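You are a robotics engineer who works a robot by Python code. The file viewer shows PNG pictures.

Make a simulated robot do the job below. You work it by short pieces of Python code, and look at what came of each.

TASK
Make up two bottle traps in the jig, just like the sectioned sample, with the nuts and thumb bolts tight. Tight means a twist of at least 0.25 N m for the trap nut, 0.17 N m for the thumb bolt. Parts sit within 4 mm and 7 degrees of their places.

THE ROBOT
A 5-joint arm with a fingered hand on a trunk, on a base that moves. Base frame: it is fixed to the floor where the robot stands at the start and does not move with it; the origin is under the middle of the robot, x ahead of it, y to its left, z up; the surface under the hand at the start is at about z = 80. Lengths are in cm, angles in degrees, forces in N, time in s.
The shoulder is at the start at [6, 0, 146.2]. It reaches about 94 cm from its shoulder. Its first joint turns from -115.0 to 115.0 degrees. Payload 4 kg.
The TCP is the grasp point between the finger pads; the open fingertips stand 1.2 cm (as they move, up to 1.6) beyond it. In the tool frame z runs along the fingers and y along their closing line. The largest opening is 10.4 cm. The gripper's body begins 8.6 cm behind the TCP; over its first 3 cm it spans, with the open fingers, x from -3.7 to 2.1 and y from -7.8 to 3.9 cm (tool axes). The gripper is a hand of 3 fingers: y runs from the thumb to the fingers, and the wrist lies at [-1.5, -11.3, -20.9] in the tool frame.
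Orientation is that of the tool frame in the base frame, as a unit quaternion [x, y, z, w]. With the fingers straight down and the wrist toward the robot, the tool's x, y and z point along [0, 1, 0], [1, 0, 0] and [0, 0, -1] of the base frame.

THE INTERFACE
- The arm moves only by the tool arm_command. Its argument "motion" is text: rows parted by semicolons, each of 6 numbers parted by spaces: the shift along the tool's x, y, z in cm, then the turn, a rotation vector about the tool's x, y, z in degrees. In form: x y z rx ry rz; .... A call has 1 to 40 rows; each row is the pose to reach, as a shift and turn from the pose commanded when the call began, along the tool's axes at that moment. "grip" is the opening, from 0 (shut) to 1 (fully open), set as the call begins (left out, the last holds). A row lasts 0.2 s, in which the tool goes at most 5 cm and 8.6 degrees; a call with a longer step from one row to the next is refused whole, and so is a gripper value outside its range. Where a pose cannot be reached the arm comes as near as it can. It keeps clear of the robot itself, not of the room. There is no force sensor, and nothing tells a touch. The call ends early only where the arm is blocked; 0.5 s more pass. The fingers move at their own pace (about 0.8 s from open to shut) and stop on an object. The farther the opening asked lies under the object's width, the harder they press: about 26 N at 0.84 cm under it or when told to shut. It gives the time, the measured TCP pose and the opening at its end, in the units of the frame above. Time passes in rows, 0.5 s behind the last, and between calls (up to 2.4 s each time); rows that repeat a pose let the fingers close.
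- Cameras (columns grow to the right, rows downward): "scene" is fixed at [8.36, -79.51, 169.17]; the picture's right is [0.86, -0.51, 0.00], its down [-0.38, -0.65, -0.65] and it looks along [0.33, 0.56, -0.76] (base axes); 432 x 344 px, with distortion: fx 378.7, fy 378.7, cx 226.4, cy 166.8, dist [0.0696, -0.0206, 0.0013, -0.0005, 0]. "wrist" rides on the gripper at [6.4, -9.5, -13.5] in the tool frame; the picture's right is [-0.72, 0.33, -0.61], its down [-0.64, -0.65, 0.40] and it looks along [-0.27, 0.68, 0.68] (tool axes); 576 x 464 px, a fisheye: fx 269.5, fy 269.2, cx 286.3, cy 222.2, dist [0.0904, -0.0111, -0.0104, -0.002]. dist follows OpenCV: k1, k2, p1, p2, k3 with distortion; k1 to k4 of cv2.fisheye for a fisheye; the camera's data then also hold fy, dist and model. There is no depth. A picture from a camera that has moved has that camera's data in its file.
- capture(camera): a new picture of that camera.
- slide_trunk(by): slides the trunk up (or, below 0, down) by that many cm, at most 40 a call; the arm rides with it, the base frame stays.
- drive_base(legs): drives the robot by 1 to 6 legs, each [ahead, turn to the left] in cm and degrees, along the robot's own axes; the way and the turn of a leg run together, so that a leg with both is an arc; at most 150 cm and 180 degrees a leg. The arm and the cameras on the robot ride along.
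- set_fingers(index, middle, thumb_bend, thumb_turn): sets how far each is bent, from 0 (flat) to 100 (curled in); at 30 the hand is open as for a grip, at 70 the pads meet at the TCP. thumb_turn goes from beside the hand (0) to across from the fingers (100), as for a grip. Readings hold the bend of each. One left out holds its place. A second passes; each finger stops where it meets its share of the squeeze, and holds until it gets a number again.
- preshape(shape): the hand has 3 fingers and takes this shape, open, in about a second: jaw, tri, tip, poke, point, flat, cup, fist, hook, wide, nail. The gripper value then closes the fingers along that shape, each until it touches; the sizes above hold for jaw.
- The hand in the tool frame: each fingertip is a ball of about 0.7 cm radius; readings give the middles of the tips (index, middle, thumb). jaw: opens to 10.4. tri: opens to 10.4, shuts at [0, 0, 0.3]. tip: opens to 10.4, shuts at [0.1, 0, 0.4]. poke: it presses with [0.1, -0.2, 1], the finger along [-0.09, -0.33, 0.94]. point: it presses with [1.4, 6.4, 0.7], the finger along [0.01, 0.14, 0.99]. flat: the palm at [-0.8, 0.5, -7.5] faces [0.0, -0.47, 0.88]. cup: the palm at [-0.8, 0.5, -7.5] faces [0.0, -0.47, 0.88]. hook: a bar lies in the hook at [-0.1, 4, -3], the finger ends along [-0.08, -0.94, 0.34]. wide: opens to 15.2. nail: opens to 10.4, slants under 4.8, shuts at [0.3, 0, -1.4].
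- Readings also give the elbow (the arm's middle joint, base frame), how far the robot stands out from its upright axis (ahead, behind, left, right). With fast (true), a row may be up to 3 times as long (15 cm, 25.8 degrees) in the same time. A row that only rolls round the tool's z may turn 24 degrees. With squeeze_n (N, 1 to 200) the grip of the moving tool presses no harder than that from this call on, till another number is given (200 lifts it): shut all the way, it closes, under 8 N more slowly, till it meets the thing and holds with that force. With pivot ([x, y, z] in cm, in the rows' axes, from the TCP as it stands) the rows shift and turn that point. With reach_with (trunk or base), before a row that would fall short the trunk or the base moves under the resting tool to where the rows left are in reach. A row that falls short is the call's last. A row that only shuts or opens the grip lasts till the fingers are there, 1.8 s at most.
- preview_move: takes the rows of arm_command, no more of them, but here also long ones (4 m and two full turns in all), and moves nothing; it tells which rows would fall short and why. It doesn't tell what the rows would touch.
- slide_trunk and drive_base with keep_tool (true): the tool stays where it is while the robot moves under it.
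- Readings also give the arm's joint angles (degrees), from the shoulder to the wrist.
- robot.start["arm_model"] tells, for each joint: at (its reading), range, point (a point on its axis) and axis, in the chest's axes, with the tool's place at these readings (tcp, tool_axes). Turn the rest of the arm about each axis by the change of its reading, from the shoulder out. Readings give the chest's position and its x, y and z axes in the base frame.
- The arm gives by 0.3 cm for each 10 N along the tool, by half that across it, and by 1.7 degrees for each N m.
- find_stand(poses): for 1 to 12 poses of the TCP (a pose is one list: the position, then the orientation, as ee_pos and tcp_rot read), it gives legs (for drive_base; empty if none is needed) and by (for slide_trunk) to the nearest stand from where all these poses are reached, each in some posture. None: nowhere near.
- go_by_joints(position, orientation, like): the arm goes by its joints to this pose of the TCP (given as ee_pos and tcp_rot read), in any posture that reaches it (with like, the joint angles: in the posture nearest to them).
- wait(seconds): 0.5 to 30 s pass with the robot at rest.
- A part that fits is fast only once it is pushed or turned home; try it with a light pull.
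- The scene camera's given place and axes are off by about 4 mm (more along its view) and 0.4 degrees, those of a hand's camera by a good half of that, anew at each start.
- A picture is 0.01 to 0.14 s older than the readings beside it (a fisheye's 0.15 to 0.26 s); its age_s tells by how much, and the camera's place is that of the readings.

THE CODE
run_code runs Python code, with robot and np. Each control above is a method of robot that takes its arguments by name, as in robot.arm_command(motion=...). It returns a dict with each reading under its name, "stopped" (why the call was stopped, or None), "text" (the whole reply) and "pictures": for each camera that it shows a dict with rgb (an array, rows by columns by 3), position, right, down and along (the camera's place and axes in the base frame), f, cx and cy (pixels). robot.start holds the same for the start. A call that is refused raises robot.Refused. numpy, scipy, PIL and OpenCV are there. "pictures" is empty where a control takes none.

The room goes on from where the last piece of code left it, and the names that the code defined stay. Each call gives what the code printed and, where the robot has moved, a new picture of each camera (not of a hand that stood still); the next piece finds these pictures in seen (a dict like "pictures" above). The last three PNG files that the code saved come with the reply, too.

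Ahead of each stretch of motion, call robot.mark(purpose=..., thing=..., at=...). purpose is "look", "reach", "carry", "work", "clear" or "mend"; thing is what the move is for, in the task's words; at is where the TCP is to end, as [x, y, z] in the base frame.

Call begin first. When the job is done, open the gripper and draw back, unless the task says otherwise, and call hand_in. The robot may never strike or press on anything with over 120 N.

Request:
begin()

```text
The code runs in /workdir/runs/start0.
t: 0.0
ee_pos: [30.97, -14.01, 102.07]
tcp_rot: [0.858, 0.454, 0.132, 0.201]
gripper_width: 10.37
shape: jaw
bend: [30.0, 30.0, 30.0, 97.0]
fingertips: [[0.59, 5.87, 0.28], [-1.08, 5.96, 0.33], [-0.04, -5.88, 0.16]]
joint angles: [32.5, 92.9, 0.0, 137.5, 0.0, -115.2, 2.8]
elbow: [34.46, -18.24, 140.43]
trunk travel left (down, up): [-97.5, 1.5]
robot x, y, heading: [-0.08, -0.06, -0.0]
stands out: [42.9, 28.6, 32.6, 32.6]
chest position: [0.09, -0.02, 146.2]
chest axes: [[1.0, 0.0, 0.0], [0.0, 1.0, 0.0], [0.0, 0.0, 1.0]]
at 0 s; pictures: scene, wrist
```

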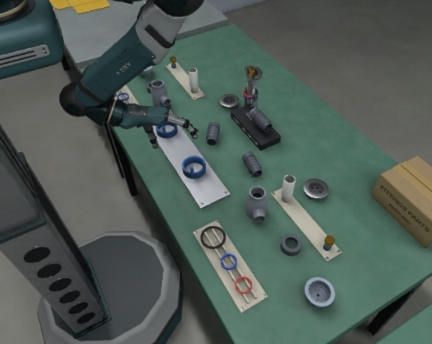

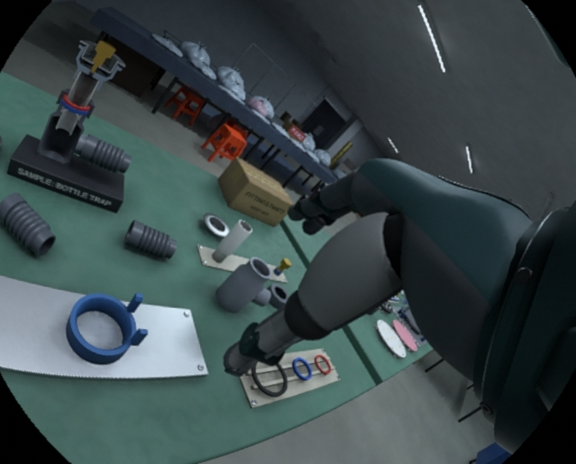

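```python
import cv2, json
from PIL import Image
s=robot.start
for k,v in s.items():
    if k!='pictures': print(k, v)
for c,p in s['pictures'].items():
    print(c,{k:v for k,v in p.items() if k!='rgb'})
def save(img,name,crop=None,z=3):
    if crop is not None:
        x0,y0,x1,y1=crop; img=img[y0:y1,x0:x1]
    im=cv2.resize(img,None,fx=z,fy=z,interpolation=cv2.INTER_CUBIC)
    Image.fromarray(im).save(name)
save(s['pictures']['scene']['rgb'],'a.png',(90,20,380,330),4)
save(s['pictures']['wrist']['rgb'],'b.png',(0,20,180,270),5)
save(s['pictures']['wrist']['rgb'],'c.png',(40,180,360,420),4)
```

```text
stopped None
text t: 0.0
ee_pos: [30.97, -14.01, 102.07]
tcp_rot: [0.858, 0.454, 0.132, 0.201]
gripper_width: 10.37
shape: jaw
bend: [30.0, 30.0, 30.0, 97.0]
fingertips: [[0.59, 5.87, 0.28], [-1.08, 5.96, 0.33], [-0.04, -5.88, 0.16]]
joint angles: [32.5, 92.9, 0.0, 137.5, 0.0, -115.2, 2.8]
elbow: [34.46, -18.24, 140.43]
trunk travel left (down, up): [-97.5, 1.5]
robot x, y, heading: [-0.08, -0.06, -0.0]
stands out: [42.9, 28.6, 32.6, 32.6]
chest position: [0.09, -0.02, 146.2]
chest axes: [[1.0, 0.0, 0.0], [0.0, 1.0, 0.0], [0.0, 0.0, 1.0]]
t 0.0
ee_pos [30.97, -14.01, 102.07]
tcp_rot [0.858, 0.454, 0.132, 0.201]
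gripper_width 10.37
shape jaw
bend [30.0, 30.0, 30.0, 97.0]
fingertips [[0.59, 5.87, 0.28], [-1.08, 5.96, 0.33], [-0.04, -5.88, 0.16]]
joint angles [32.5, 92.9, 0.0, 137.5, 0.0, -115.2, 2.8]
elbow [34.46, -18.24, 140.43]
trunk travel left (down, up) [-97.5, 1.5]
robot x, y, heading [-0.08, -0.06, -0.0]
stands out [42.9, 28.6, 32.6, 32.6]
chest position [0.09, -0.02, 146.2]
chest axes [[1.0, 0.0, 0.0], [0.0, 1.0, 0.0], [0.0, 0.0, 1.0]]
arm_model {'at': [32.5, 92.9, 0.0, 137.48, 0.0, -115.17, 2.82], 'range': [[-112.0, 112.0], [-18.0, 155.0], [0.0, 0.0], [2.0, 147.0], [0.0, 0.0], [-115.0, 115.0], [-172.0, 172.0]], 'point': [[6.0, 0.0, -9.99], [6.0, 0.0, 0.01], [14.57, -5.47, -0.51], [34.42, -18.11, -5.44], [29.06, -14.69, -15.56], [13.39, -4.71, -30.94], [18.73, -8.12, -33.92]], 'axis': [[0.0, 0.0, -1.0], [0.5373, 0.8434, 0.0], [0.0, 0.0, 0.0], [0.5373, 0.8434, 0.0], [0.0, 0.0, 0.0], [0.5373, 0.8434, 0.0], [0.763, -0.4861, -0.426]], 'slides': [False, False, False, False, False, False, False], 'tcp': [31.02, -13.95, -44.09], 'tool_axes': [[0.5543, 0.8311, 0.0445], [0.7247, -0.5083, 0.4653], [0.4093, -0.2257, -0.8841]]}
scene {'position': array([  8.36, -79.51, 169.17]), 'right': array([ 0.8623, -0.5063,  0.    ]), 'down': array([-0.3831, -0.6525, -0.6538]), 'along': array([ 0.331 ,  0.5638, -0.7567]), 'f': 378.7, 'cx': 226.4, 'cy': 166.8, 'fy': 378.7, 'dist': array([ 0.0696, -0.0206,  0.0013, -0.0005,  0.    ]), 'model': 'radial', 'age_s': 0.025}
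wrist {'position': array([ 22.31,  -0.72, 109.98]), 'right': array([-0.413 , -0.6256,  0.6619]), 'down': array([-0.6621, -0.2928, -0.6899]), 'along': array([ 0.6254, -0.7231, -0.2933]), 'f': 269.5, 'cx': 286.3, 'cy': 222.2, 'fy': 269.2, 'dist': array([ 0.0904, -0.0111, -0.0104, -0.002 ]), 'model': 'fisheye', 'age_s': 0.223}
at 0 s; pictures: a.png, b.png, c.png
```

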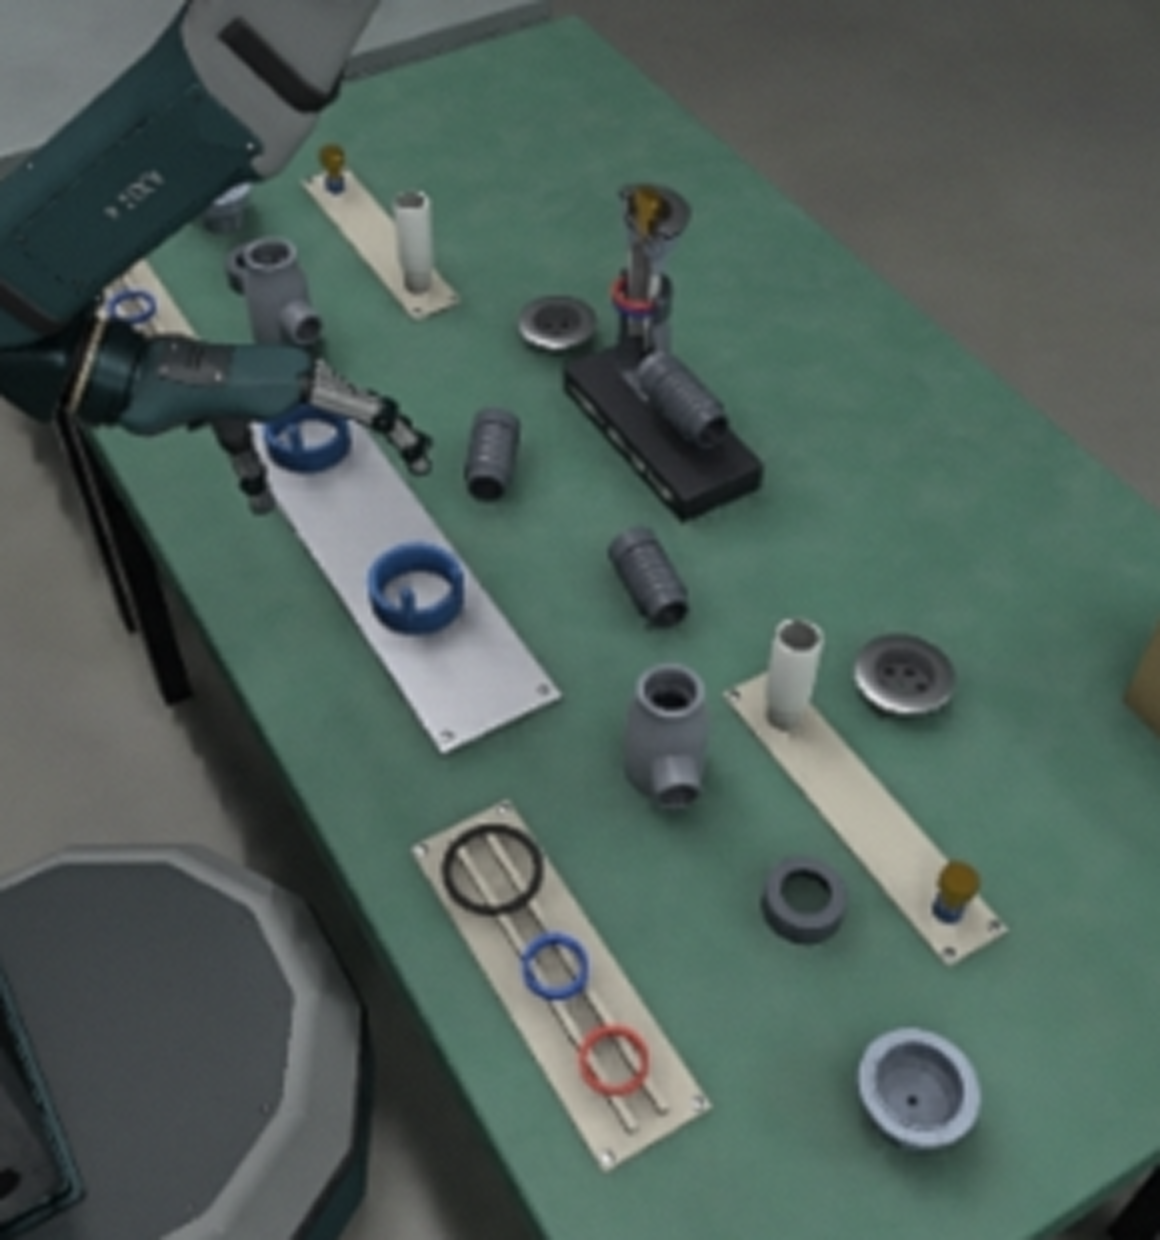

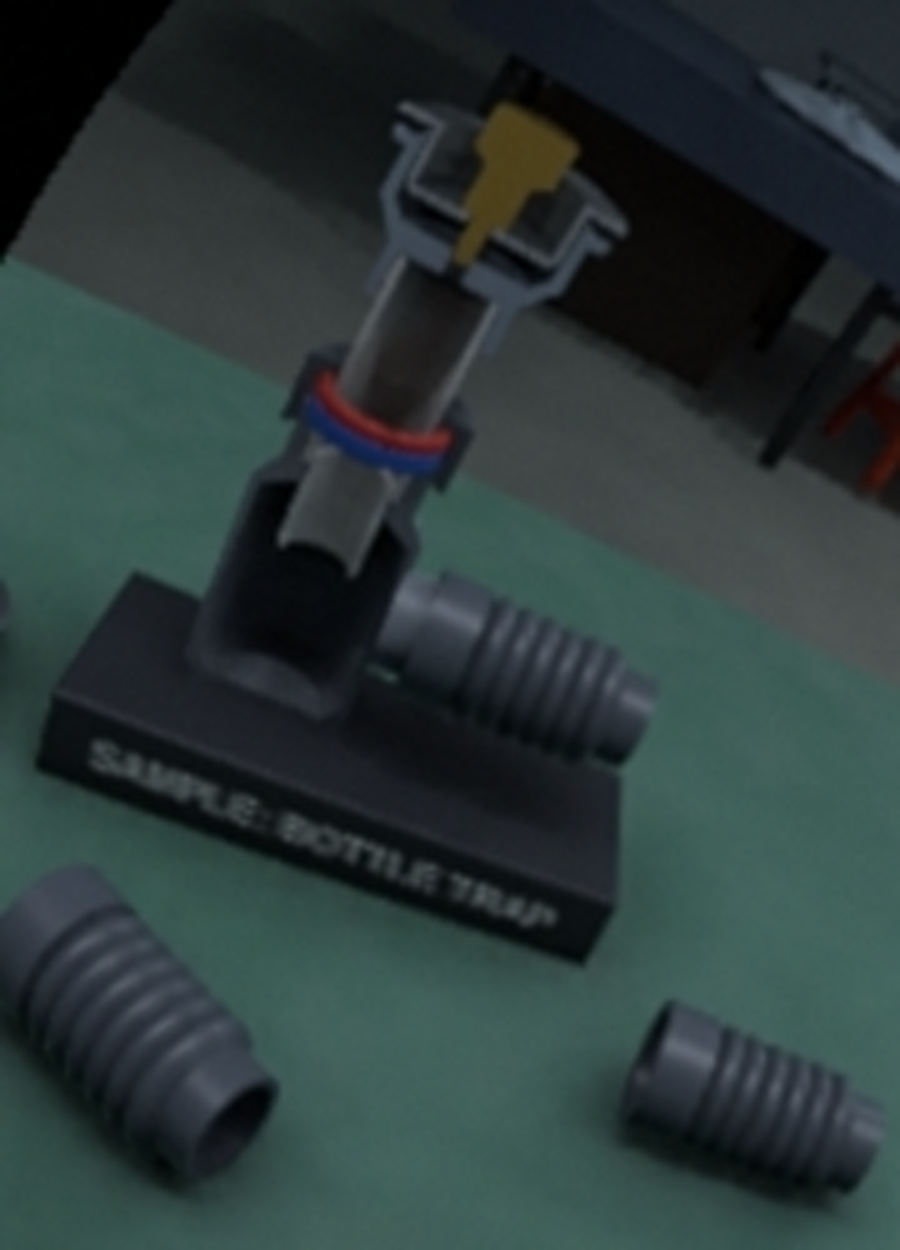

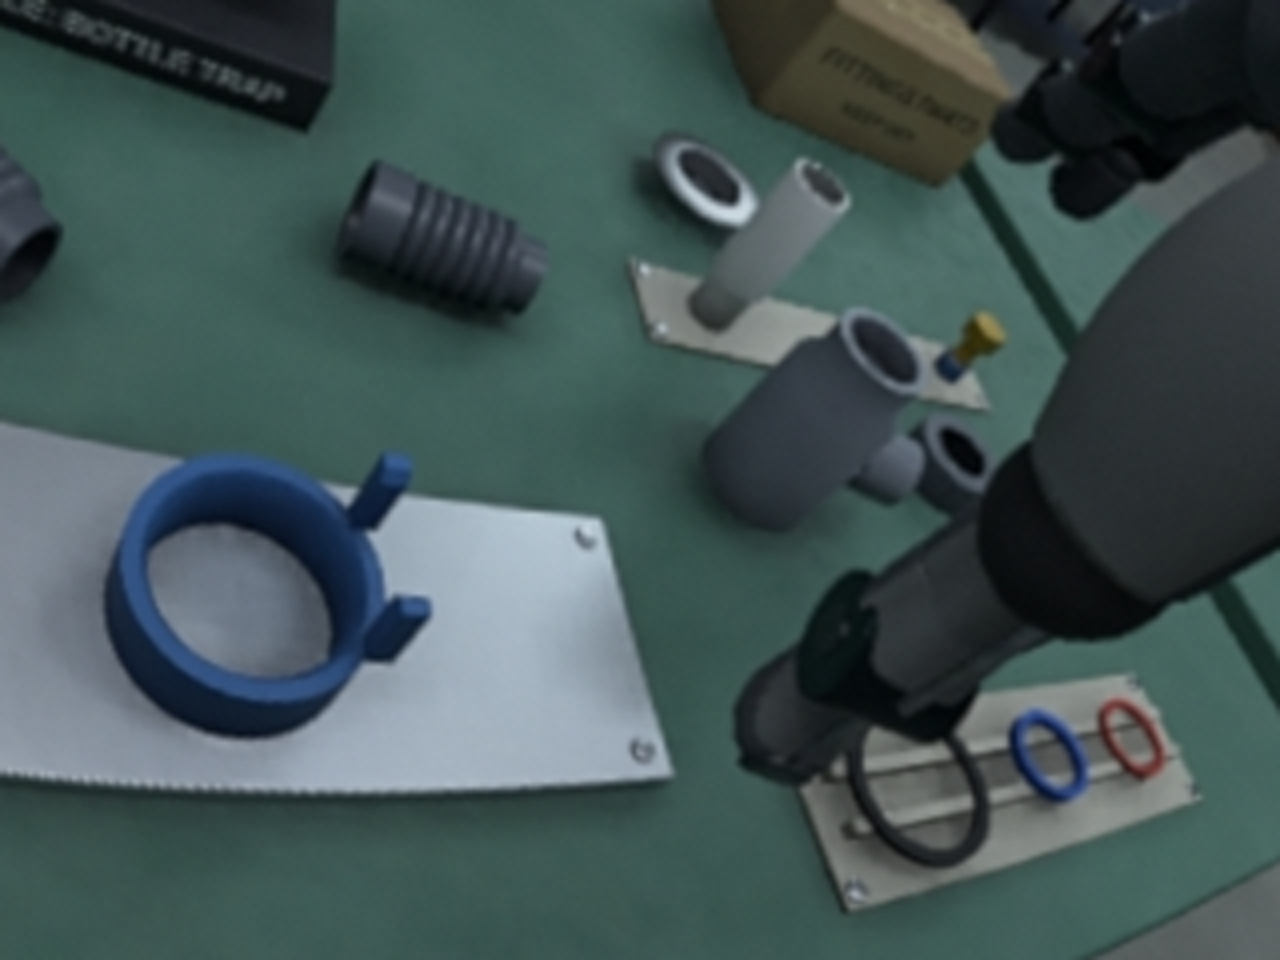

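```python
import time
lib = r'''
import numpy as np, cv2, pickle, os
from PIL import Image
from scipy.spatial.transform import Rotation as Rot
from scipy.optimize import least_squares
def camR(c):
    R=np.array([c['right'],c['down'],c['along']],float)
    u,s,vt=np.linalg.svd(R); return u@vt
def proj(c,P):
    P=np.atleast_2d(np.array(P,float)); X=(P-c['position'])@camR(c).T
    d=c['dist']
    if c['model']=='fisheye':
        r=np.hypot(X[:,0],X[:,1])+1e-12; th=np.arctan2(r,X[:,2])
        td=th*(1+d[0]*th**2+d[1]*th**4+d[2]*th**6+d[3]*th**8)
        td=np.where(th>1.35,1.35*1.03+(th-1.35)*3,td)
        x=X[:,0]/r*td; y=X[:,1]/r*td
    else:
        a=X[:,0]/X[:,2]; b=X[:,1]/X[:,2]; r2=a*a+b*b
        k=1+d[0]*r2+d[1]*r2**2+d[4]*r2**3
        x=a*k+2*d[2]*a*b+d[3]*(r2+2*a*a); y=b*k+d[2]*(r2+2*b*b)+2*d[3]*a*b
    return np.stack([c['f']*x+c['cx'],c['fy']*y+c['cy']],1)
def ray(c,uv):
    uv=np.atleast_2d(np.array(uv,float)); d=c['dist']
    x=(uv[:,0]-c['cx'])/c['f']; y=(uv[:,1]-c['cy'])/c['fy']
    if c['model']=='fisheye':
        td=np.hypot(x,y)+1e-12; th=td.copy()
        for i in range(30):
            th=td/(1+d[0]*th**2+d[1]*th**4+d[2]*th**6+d[3]*th**8)
        v=np.stack([x/td*np.sin(th),y/td*np.sin(th),np.cos(th)],1)
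    else:
        a=x.copy(); b=y.copy()
        for i in range(30):
            r2=a*a+b*b; k=1+d[0]*r2+d[1]*r2**2+d[4]*r2**3
            a,b=(x-2*d[2]*a*b-d[3]*(r2+2*a*a))/k,(y-d[2]*(r2+2*b*b)-2*d[3]*a*b)/k
        v=np.stack([a,b,np.ones_like(a)],1); v/=np.linalg.norm(v,axis=1)[:,None]
    return v@camR(c)
def onz(c,uv,z):
    v=ray(c,uv); t=(z-c['position'][2])/v[:,2]
    return np.squeeze(c['position']+v*t[:,None])
def tri(obs):
    A=np.zeros((3,3)); b=np.zeros(3)
    for c,uv in obs:
        v=ray(c,uv)[0]; M=np.eye(3)-np.outer(v,v); A+=M; b+=M@c['position']
    P=np.linalg.solve(A,b)
    return P,[np.round(proj(c,P)[0]-uv,1) for c,uv in obs]
def zoom(c,name,crop=None,z=4,grid=20,curves=(),gamma=1.0,ret=False):
    img=c['rgb'] if isinstance(c,dict) else c
    if crop is None: crop=(0,0,img.shape[1],img.shape[0])
    x0,y0,x1,y1=[int(v) for v in crop]; x0=max(x0,0); y0=max(y0,0)
    im=img[y0:y1,x0:x1]
    if gamma!=1: im=(255*(im/255.)**gamma).astype(np.uint8)
    im=np.ascontiguousarray(cv2.resize(im,None,fx=z,fy=z,interpolation=cv2.INTER_CUBIC))
    T=lambda p:(np.atleast_2d(p)-[x0,y0]+0.5)*z-0.5
    if grid:
        for x in range((x0//grid+1)*grid,x1,grid):
            X=int(round(T([x,0])[0,0])); cv2.line(im,(X,0),(X,8),(255,255,0),1); cv2.putText(im,str(x),(X-12,20),0,0.4,(255,255,0),1)
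            for y in range((y0//grid+1)*grid,y1,grid):
                Y=int(round(T([0,y])[0,1])); cv2.circle(im,(X,Y),1,(255,255,0),-1)
        for y in range((y0//grid+1)*grid,y1,grid):
            Y=int(round(T([0,y])[0,1])); cv2.line(im,(0,Y),(8,Y),(255,255,0),1); cv2.putText(im,str(y),(10,Y+4),0,0.4,(255,255,0),1)
    for cv in curves:
        P,col=cv if isinstance(cv,tuple) else (cv,(255,0,255))
        P=np.atleast_2d(P)
        p=T(proj(c,P) if P.shape[1]==3 else P)
        if len(p)==1: cv2.drawMarker(im,tuple(int(v) for v in np.round(p[0])),col,cv2.MARKER_CROSS,9,1)
        else: cv2.polylines(im,[np.round(p*16).astype(np.int32)],False,col,1,cv2.LINE_AA,4)
    if name: Image.fromarray(im).save(name)
    if ret: return im
def circ(C,r,n=60,ax=(0,0,1)):
    ax=np.array(ax,float); ax/=np.linalg.norm(ax)
    u=np.cross(ax,[0,1,0]) if abs(ax[1])<.9 else np.cross(ax,[0,0,1]); u/=np.linalg.norm(u); v=np.cross(ax,u)
    t=np.linspace(0,2*np.pi,n)
    return np.array(C,float)+r*(np.outer(np.cos(t),u)+np.outer(np.sin(t),v))
def topview(c,name,xr,yr,z0,ppc=20,curves=(),gamma=1.0,ret=False):
    xs=np.arange(xr[1],xr[0],-1/ppc); ys=np.arange(yr[1],yr[0],-1/ppc)
    Y,X=np.meshgrid(ys,xs); P=np.stack([X.ravel(),Y.ravel(),np.full(X.size,z0)],1)
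    uv=proj(c,P).astype(np.float32).reshape(X.shape+(2,))
    im=cv2.remap(c['rgb'],uv[...,0],uv[...,1],cv2.INTER_CUBIC)
    if gamma!=1: im=(255*(im/255.)**gamma).astype(np.uint8)
    g=5 if ppc<25 else 1 if ppc>=40 else 2
    for x in range(int(np.ceil(xr[0]/g))*g,int(xr[1])+1,g):
        r=int((xr[1]-x)*ppc); cv2.putText(im,str(x),(2,r+4),0,0.4,(255,255,0),1)
        for y in range(int(np.ceil(yr[0]/g))*g,int(yr[1])+1,g):
            cv2.circle(im,(int((yr[1]-y)*ppc),r),1,(255,255,0),-1)
    for y in range(int(np.ceil(yr[0]/g))*g,int(yr[1])+1,g):
        cv2.putText(im,str(y),(int((yr[1]-y)*ppc)-10,12),0,0.4,(255,255,0),1)
    for cv in curves:
        P,col=cv if isinstance(cv,tuple) else (cv,(255,0,255))
        Q=np.atleast_2d(onz(c,proj(c,P),z0)); p=np.stack([(yr[1]-Q[:,1])*ppc,(xr[1]-Q[:,0])*ppc],1)
        if len(p)==1: cv2.drawMarker(im,tuple(int(v) for v in np.round(p[0])),col,cv2.MARKER_CROSS,9,1)
        else: cv2.polylines(im,[np.round(p*16).astype(np.int32)],False,col,1,cv2.LINE_AA,4)
    if name: Image.fromarray(im).save(name)
    if ret: return im
def lookat(c,name,P,half,px=800,curves=(),gamma=1.0,up=(0,0,1),ret=False):
    """upright pinhole re-view of picture c, centred on P, half = half width in cm at P"""
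    P=np.array(P,float); a=P-c['position']; D=np.linalg.norm(a); a/=D
    r=np.cross(a,up); r/=np.linalg.norm(r); d=np.cross(a,r)
    t=(np.arange(px)-(px-1)/2)/(px/2)*half
    U,V=np.meshgrid(t,t); Q=P+U.reshape(-1,1)*r+V.reshape(-1,1)*d
    uv=proj(c,Q).astype(np.float32).reshape(px,px,2)
    im=cv2.remap(c['rgb'],uv[...,0],uv[...,1],cv2.INTER_CUBIC)
    if gamma!=1: im=(255*(im/255.)**gamma).astype(np.uint8)
    vc=dict(position=c['position'],right=r,down=d,along=a,f=px/2/half*D,fy=px/2/half*D,cx=(px-1)/2,cy=(px-1)/2,dist=np.zeros(5),model='radial',rgb=im.copy())
    for cv in curves:
        Pp,col=cv if isinstance(cv,tuple) else (cv,(255,0,255))
        p=proj(vc,Pp)
        if len(p)==1: cv2.drawMarker(im,tuple(int(v) for v in np.round(p[0])),col,cv2.MARKER_CROSS,9,1)
        else: cv2.polylines(im,[np.round(p*16).astype(np.int32)],False,col,1,cv2.LINE_AA,4)
    if name: Image.fromarray(im).save(name)
    return (vc,im) if ret else vc
'''
open('lib.py','w').write(lib); exec(lib)
np.set_printoptions(precision=2,suppress=True,linewidth=150)
S0=s['pictures']['scene']; W0=s['pictures']['wrist']
def stack(cam,n=8):
    L=[robot.capture(camera=cam) for i in range(n)]
    c=dict(L[0]['pictures'][cam]); c['rgb']=np.clip(np.mean([l['pictures'][cam]['rgb'].astype(float) for l in L],0)+.5,0,255).astype(np.uint8)
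    return c,L
c,L=stack('wrist',3)
print(L[0].keys(), [np.std(l['pictures']['wrist']['rgb'].astype(float)-W0['rgb']) for l in L], [l.get('t') for l in L], c['position'])
topview(S0,'a.png',(20,90),(-70,60),80,ppc=10)
```

```text
dict_keys(['stopped', 'text', 'taken', 'pictures']) [np.float64(3.0973932692563175), np.float64(1.0732901220144897), np.float64(4.148860496134917)] [None, None, None] [ 22.31  -0.72 109.98]
at 0 s; pictures: a.png
```

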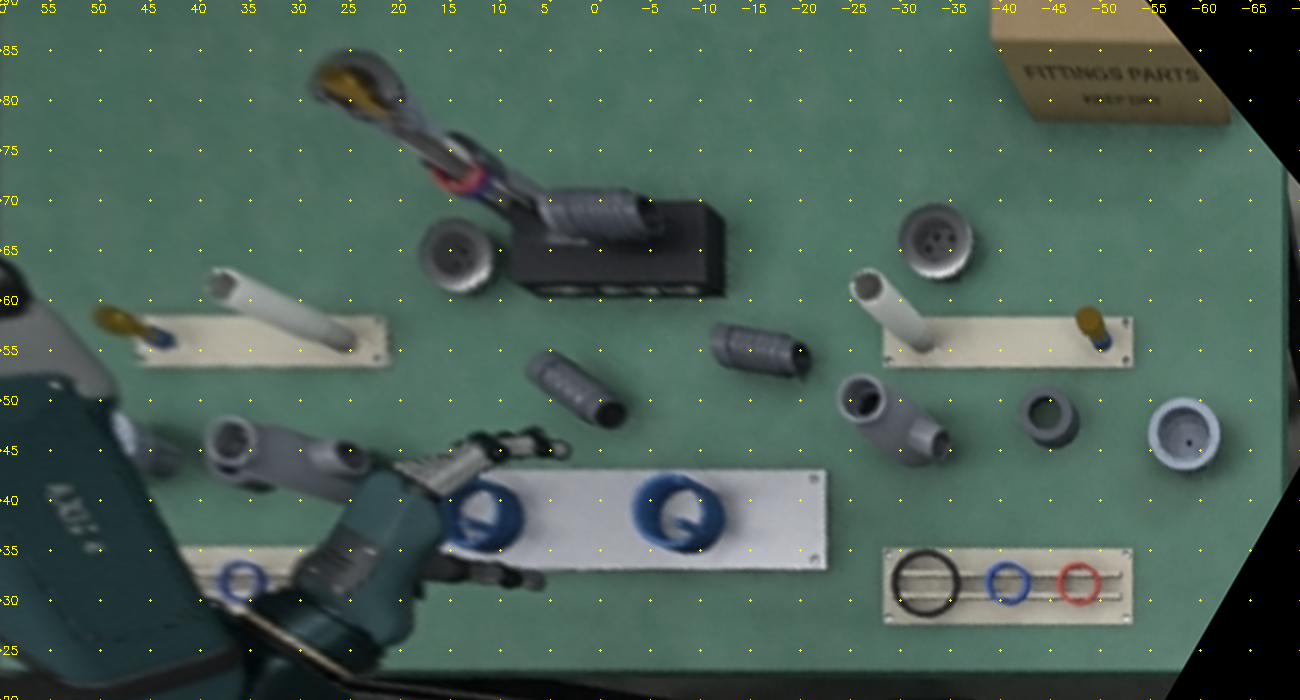

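```python
def stack(cam,n=8):
    L=[robot.capture(camera=cam)['pictures'][cam] for i in range(n)]
    c=dict(L[0]); c['f32']=np.mean([l['rgb'].astype(np.float32) for l in L],0); c['rgb']=np.clip(c['f32']+.5,0,255).astype(np.uint8)
    return c
t0=time.time(); W0=stack('wrist',24); S0=stack('scene',24); print(time.time()-t0)
def sharp(c,k=1.2,s=1.0,gain=1.0):
    d=dict(c); f=c.get('f32',c['rgb'].astype(np.float32))
    d['rgb']=np.clip((f+k*(f-cv2.GaussianBlur(f,(0,0),s)))*gain,0,255).astype(np.uint8); return d
lookat(sharp(W0,gain=1.5),'a.png',(63.5,0,92),12,px=1200,gamma=0.7)
topview(sharp(W0),'b.png',(20,75),(-65,10),80,ppc=16,gamma=0.8)
zoom(sharp(S0),'c.png',(180,140,350,320),7,grid=10,gamma=.8)
```

```text
15.678576946258545
at 0 s; pictures: a.png, b.png, c.png
```

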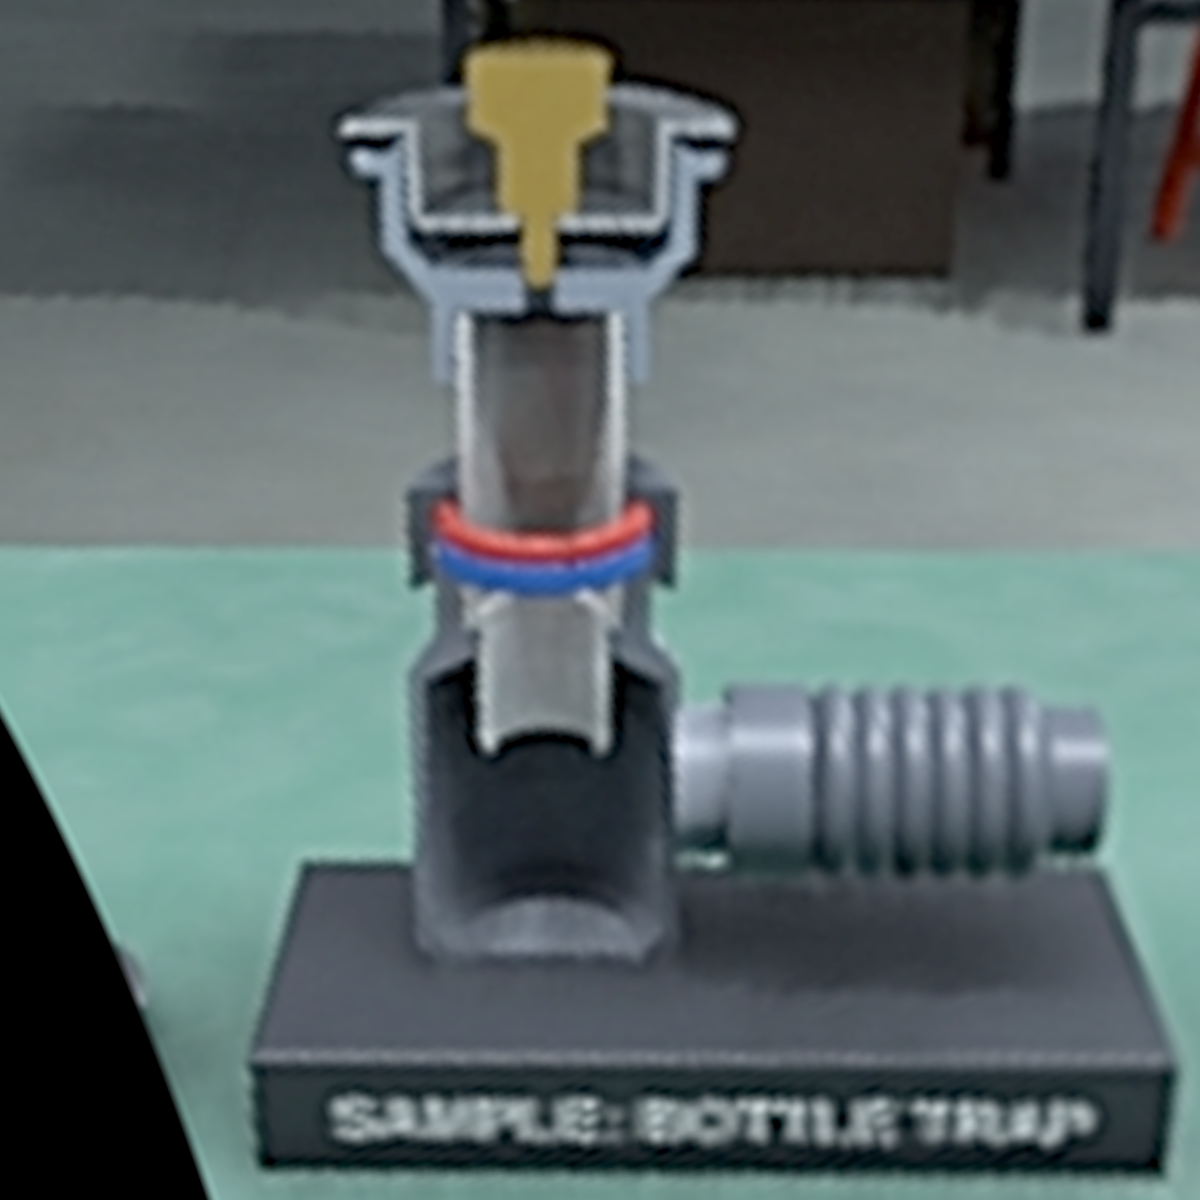

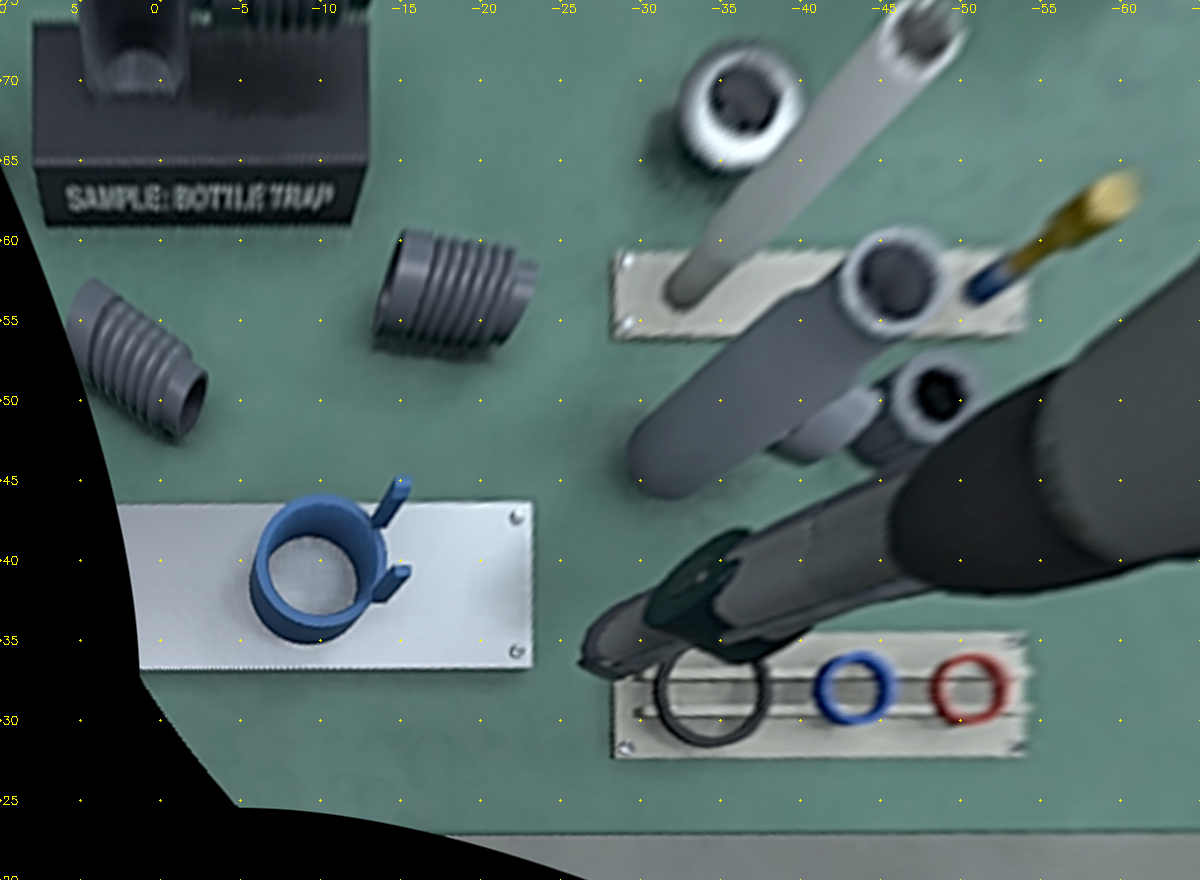

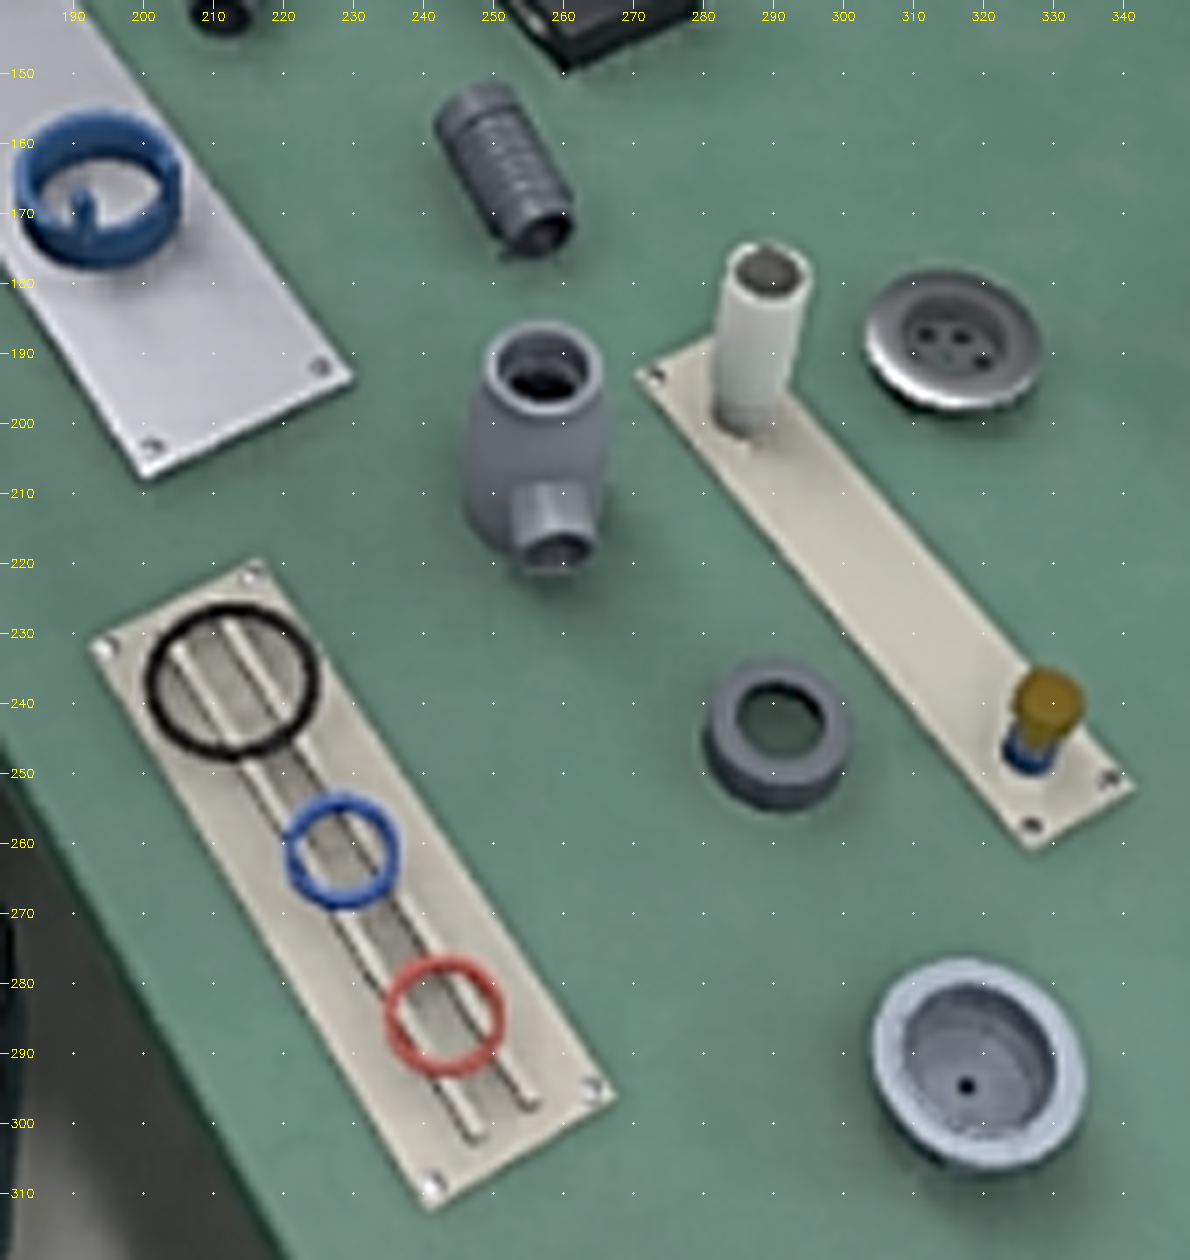

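```python
zoom(sharp(W0),'a.png',(170,200,350,410),6,grid=10,gamma=.8)
zoom(sharp(W0),'b.png',(0,30,190,270),5,grid=10,gamma=.7)
zoom(sharp(S0),'c.png',(110,40,290,190),7,grid=10,gamma=.8)
```

```text
at 0 s; pictures: a.png, b.png, c.png
```

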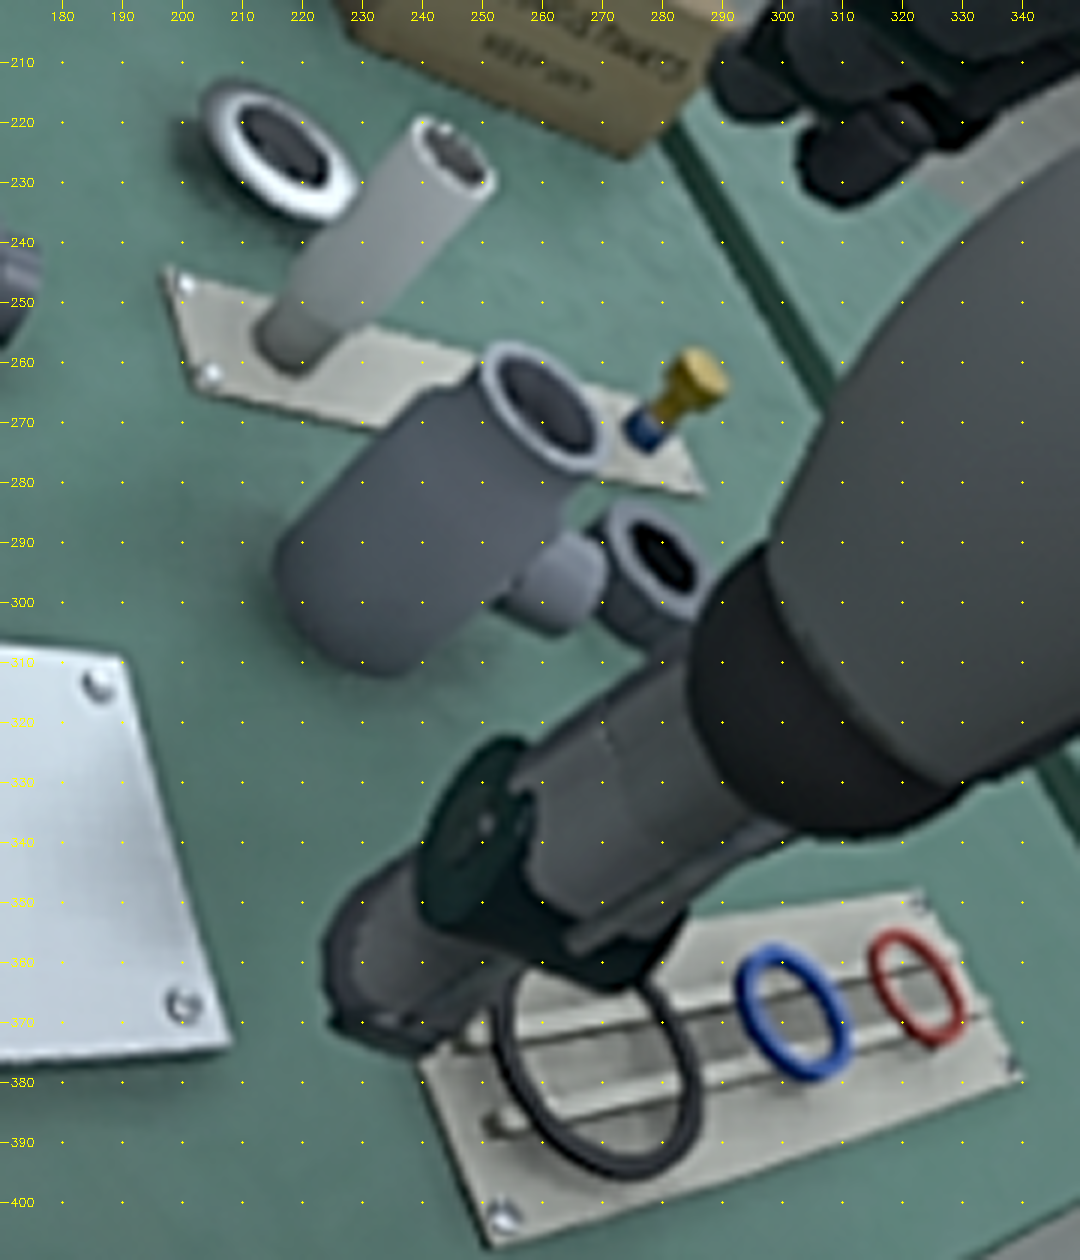

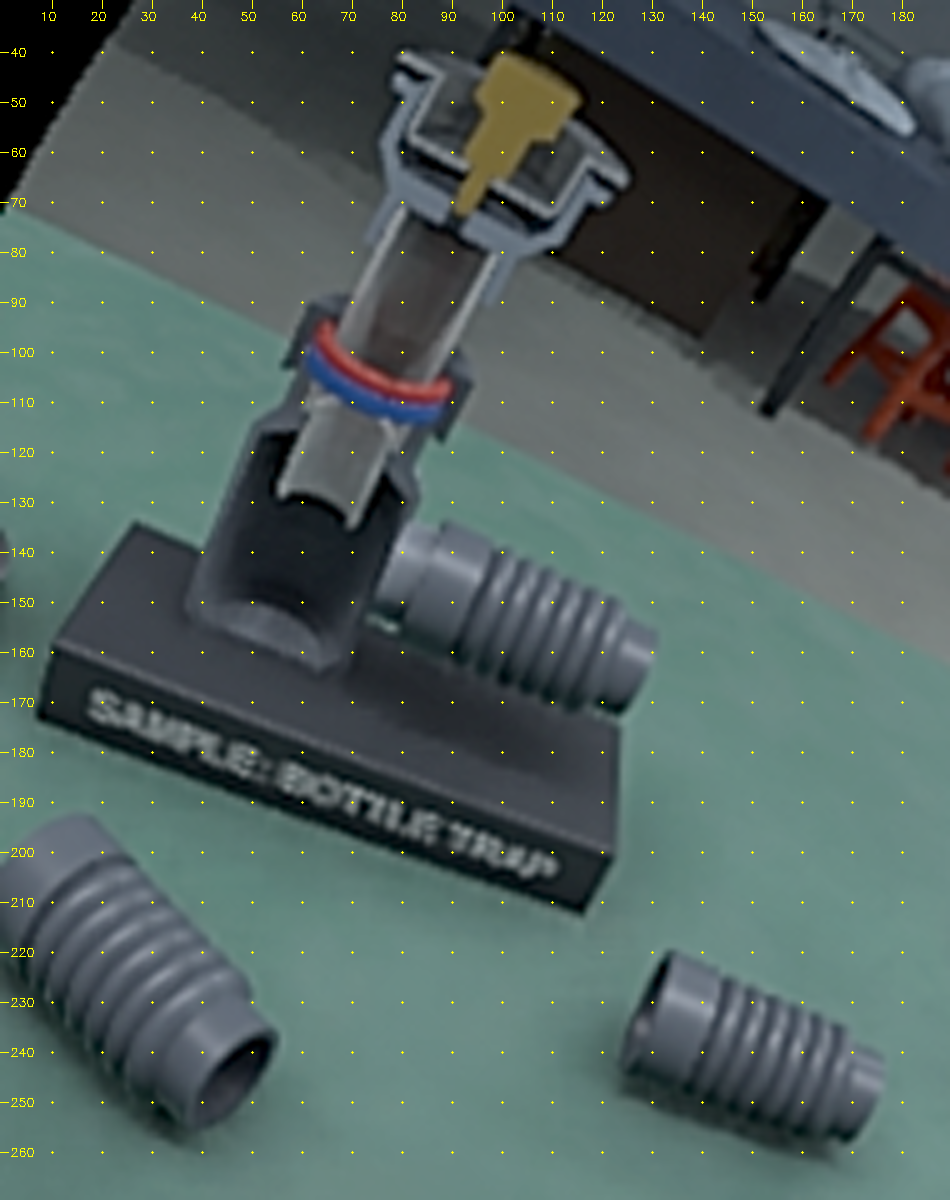

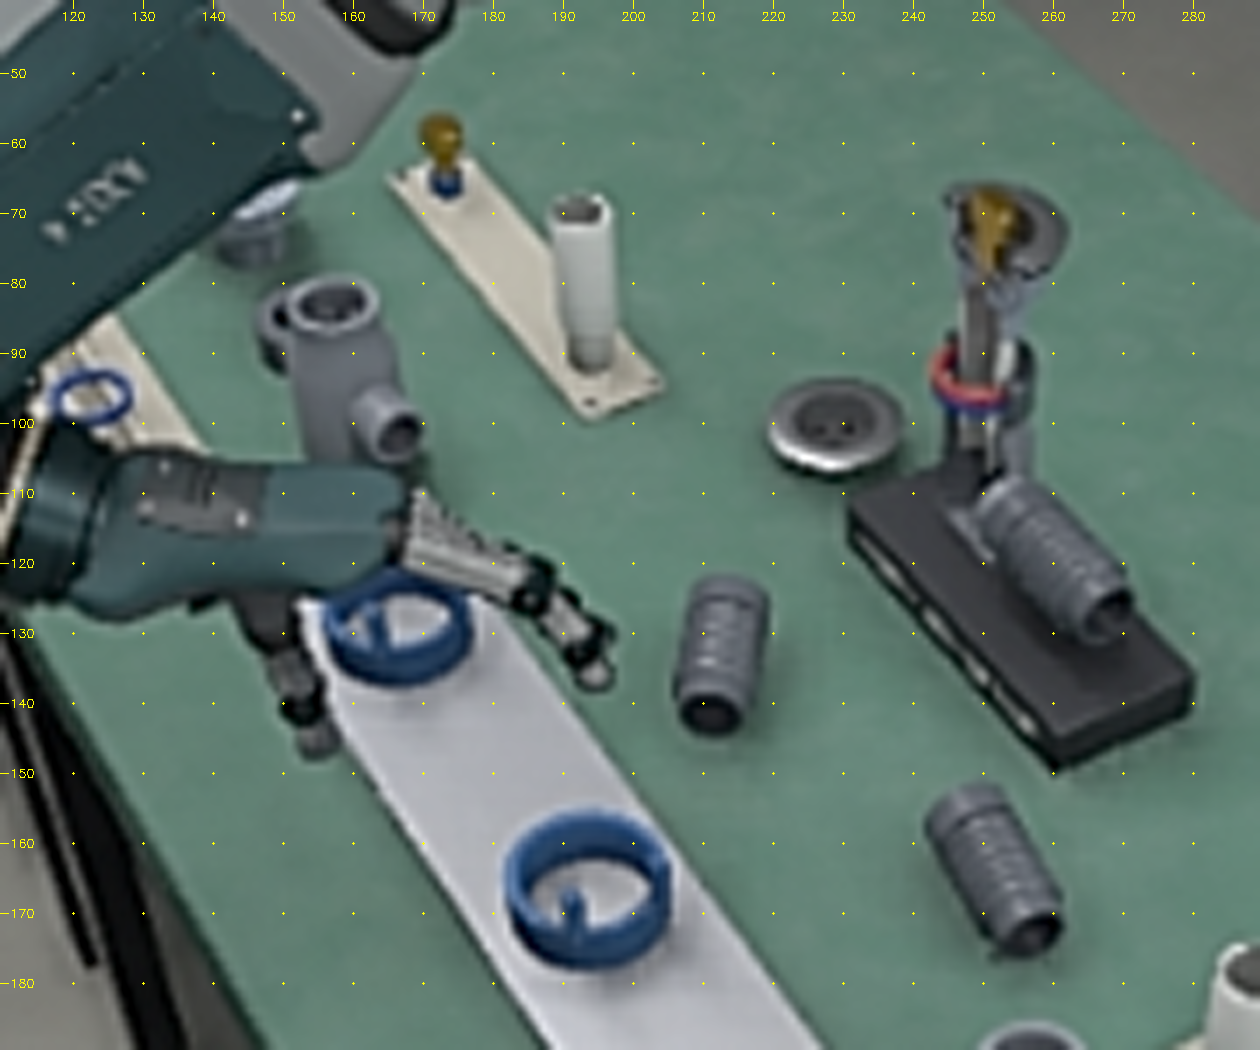

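```python
def uz(x0,y0,z): return lambda X,Y:np.array([x0+(X+.5)/z-.5,y0+(Y+.5)/z-.5])
wa=uz(170,200,6); wb=uz(0,30,5); sa=uz(180,140,7); sb=uz(110,40,7)
F0={
'jig_screw_far':(wa(98,686),sa(320,367)),
'jig_screw_near':(wa(183,1005),sa(152,446)),
'jig_corner_far':(wa(124,657),sa(355,377)),
'jig_corner_near':(wa(233,1043),sa(146,480)),
'ringb_screw_nl':(wa(503,1218),sa(106,648)),
'ringb_screw_nr':(wa(1010,1063),sa(432,1186)),
'ringb_screw_fr':(wa(920,903),sa(592,1088)),
'tubeb_screw_nl':(wa(209,375),sa(655,375)),
'blue':(wa(793,1013),sa(342,851)),
'red':(wa(917,988),sa(444,1015)),
'black':(wa(598,1062),sa(232,681)),
'body_top':(wa(543,405),sa(544,368)),
'tube_top':(wa(454,156),sa(769,272)),
'bolt_top':(wa(703,371),sa(1049,699)),
'nut_top':(wa(664,561),sa(779,719)),
'strainer':(wa(285,148),sa(954,331)),
'samp_bot_r':(wb(585,913),sb(1060,772)),
'samp_top_r':(wb(614,856),sb(1062,740)),
'samp_top_l':(wb(50,647),sb(846,501)),
'samp_top_br':(wb(622,730),sb(1195,675)),
'hose2_small':(wb(237,1075),sb(709,713)),
}
for k,(a,b) in F0.items():
    P,e=tri([(W0,a),(S0,b)]); print(k,P,e)
```

```text
jig_screw_far [ 42.01 -21.75  80.72] [array([0.1, 1.1]), array([ 0.3, -0.4])]
jig_screw_near [ 34.   -21.78  80.68] [array([0.1, 0.3]), array([ 0.1, -0.1])]
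jig_corner_far [ 43.06 -22.83  80.57] [array([0.1, 1. ]), array([ 0.3, -0.4])]
jig_corner_near [ 33.11 -22.96  80.41] [array([0.1, 0.5]), array([ 0.2, -0.2])]
ringb_screw_nl [ 28.18 -28.92  80.14] [array([0. , 0.2]), array([ 0.1, -0.1])]
ringb_screw_nr [ 28.19 -52.73  80.46] [array([0.2, 0.5]), array([ 0.4, -0.3])]
ringb_screw_fr [ 34.66 -52.67  80.43] [array([0.2, 0.6]), array([ 0.4, -0.3])]
tubeb_screw_nl [ 54.14 -28.8   80.22] [array([0.1, 1.2]), array([ 0.4, -0.6])]
blue [ 31.43 -41.34  81.38] [array([0.1, 0.4]), array([ 0.2, -0.2])]
red [ 31.38 -48.3   81.3 ] [array([0.1, 0.3]), array([ 0.2, -0.2])]
black [ 31.35 -33.14  81.05] [array([-0.1, -0.3]), array([-0.1,  0.1])]
body_top [ 46.12 -31.57  89.31] [array([0.2, 1.6]), array([ 0.5, -0.8])]
tube_top [ 56.   -32.26  89.7 ] [array([0.2, 1.6]), array([ 0.5, -1. ])]
bolt_top [ 55.99 -50.21  84.46] [array([0.2, 1.6]), array([ 0.8, -1.3])]
nut_top [ 47.97 -45.18  82.07] [array([0.1, 0.8]), array([ 0.4, -0.5])]
strainer [ 65.28 -34.1   81.91] [array([0.1, 1. ]), array([ 0.3, -0.7])]
samp_bot_r [ 61.07 -12.1   79.75] [array([0.1, 1.3]), array([ 0.2, -0.7])]
samp_top_r [ 61.01 -12.14  82.23] [array([0.2, 2.6]), array([ 0.4, -1.3])]
samp_top_l [60.88  7.08 82.17] [array([0.3, 2.4]), array([ 0.1, -1. ])]
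samp_top_br [ 68.39 -12.08  82.58] [array([0.2, 2. ]), array([ 0.3, -1.1])]
hose2_small [48.07 -2.11 81.6 ] [array([0.2, 2.1]), array([ 0.3, -0.7])]
at 0 s; pictures: none, as the robot has not moved
```

```python
def planeview(c,name,O,U,V,ur,vr,ppc=50,gamma=1.0,curves=(),g=1,ret=False):
    us=np.arange(ur[0],ur[1],1/ppc); vs=np.arange(vr[1],vr[0],-1/ppc)
    A,B=np.meshgrid(us,vs); O=np.array(O,float);U=np.array(U,float);V=np.array(V,float)
    P=O+A.reshape(-1,1)*U+B.reshape(-1,1)*V
    uv=proj(c,P).astype(np.float32).reshape(A.shape+(2,))
    im=cv2.remap(c['rgb'],uv[...,0],uv[...,1],cv2.INTER_CUBIC)
    if gamma!=1: im=(255*(im/255.)**gamma).astype(np.uint8)
    for u in np.arange(np.ceil(ur[0]/g)*g,ur[1],g):
        X=int(round((u-ur[0])*ppc)); cv2.putText(im,'%g'%u,(X-6,12),0,0.4,(255,255,0),1)
        for v in np.arange(np.ceil(vr[0]/g)*g,vr[1],g):
            cv2.circle(im,(X,int(round((vr[1]-v)*ppc))),1,(255,255,0),-1)
    for v in np.arange(np.ceil(vr[0]/g)*g,vr[1],g):
        cv2.putText(im,'%g'%v,(2,int(round((vr[1]-v)*ppc))+4),0,0.4,(255,255,0),1)
    N=np.cross(U,V)
    for cv in curves:
        Pp,col=cv if isinstance(cv,tuple) else (cv,(255,0,255))
        Pp=np.atleast_2d(Pp); d=Pp-c['position']; Q=c['position']+d*(((O-c['position'])@N)/(d@N))[:,None]
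        p=np.stack([((Q-O)@U-ur[0])*ppc,(vr[1]-(Q-O)@V)*ppc],1)
        if len(p)==1: cv2.drawMarker(im,tuple(int(v) for v in np.round(p[0])),col,cv2.MARKER_CROSS,9,1)
        else: cv2.polylines(im,[np.round(p*16).astype(np.int32)],False,col,1,cv2.LINE_AA,4)
    if name: Image.fromarray(im).save(name)
    if ret: return im
planeview(sharp(W0,k=1.0,gain=1.4),'a.png',(64.7,1.15,82.3),(0,-1,0),(0,0,1),(-5,13),(-1,21),ppc=60,gamma=.75)
```

```text
at 0 s; pictures: a.png
```

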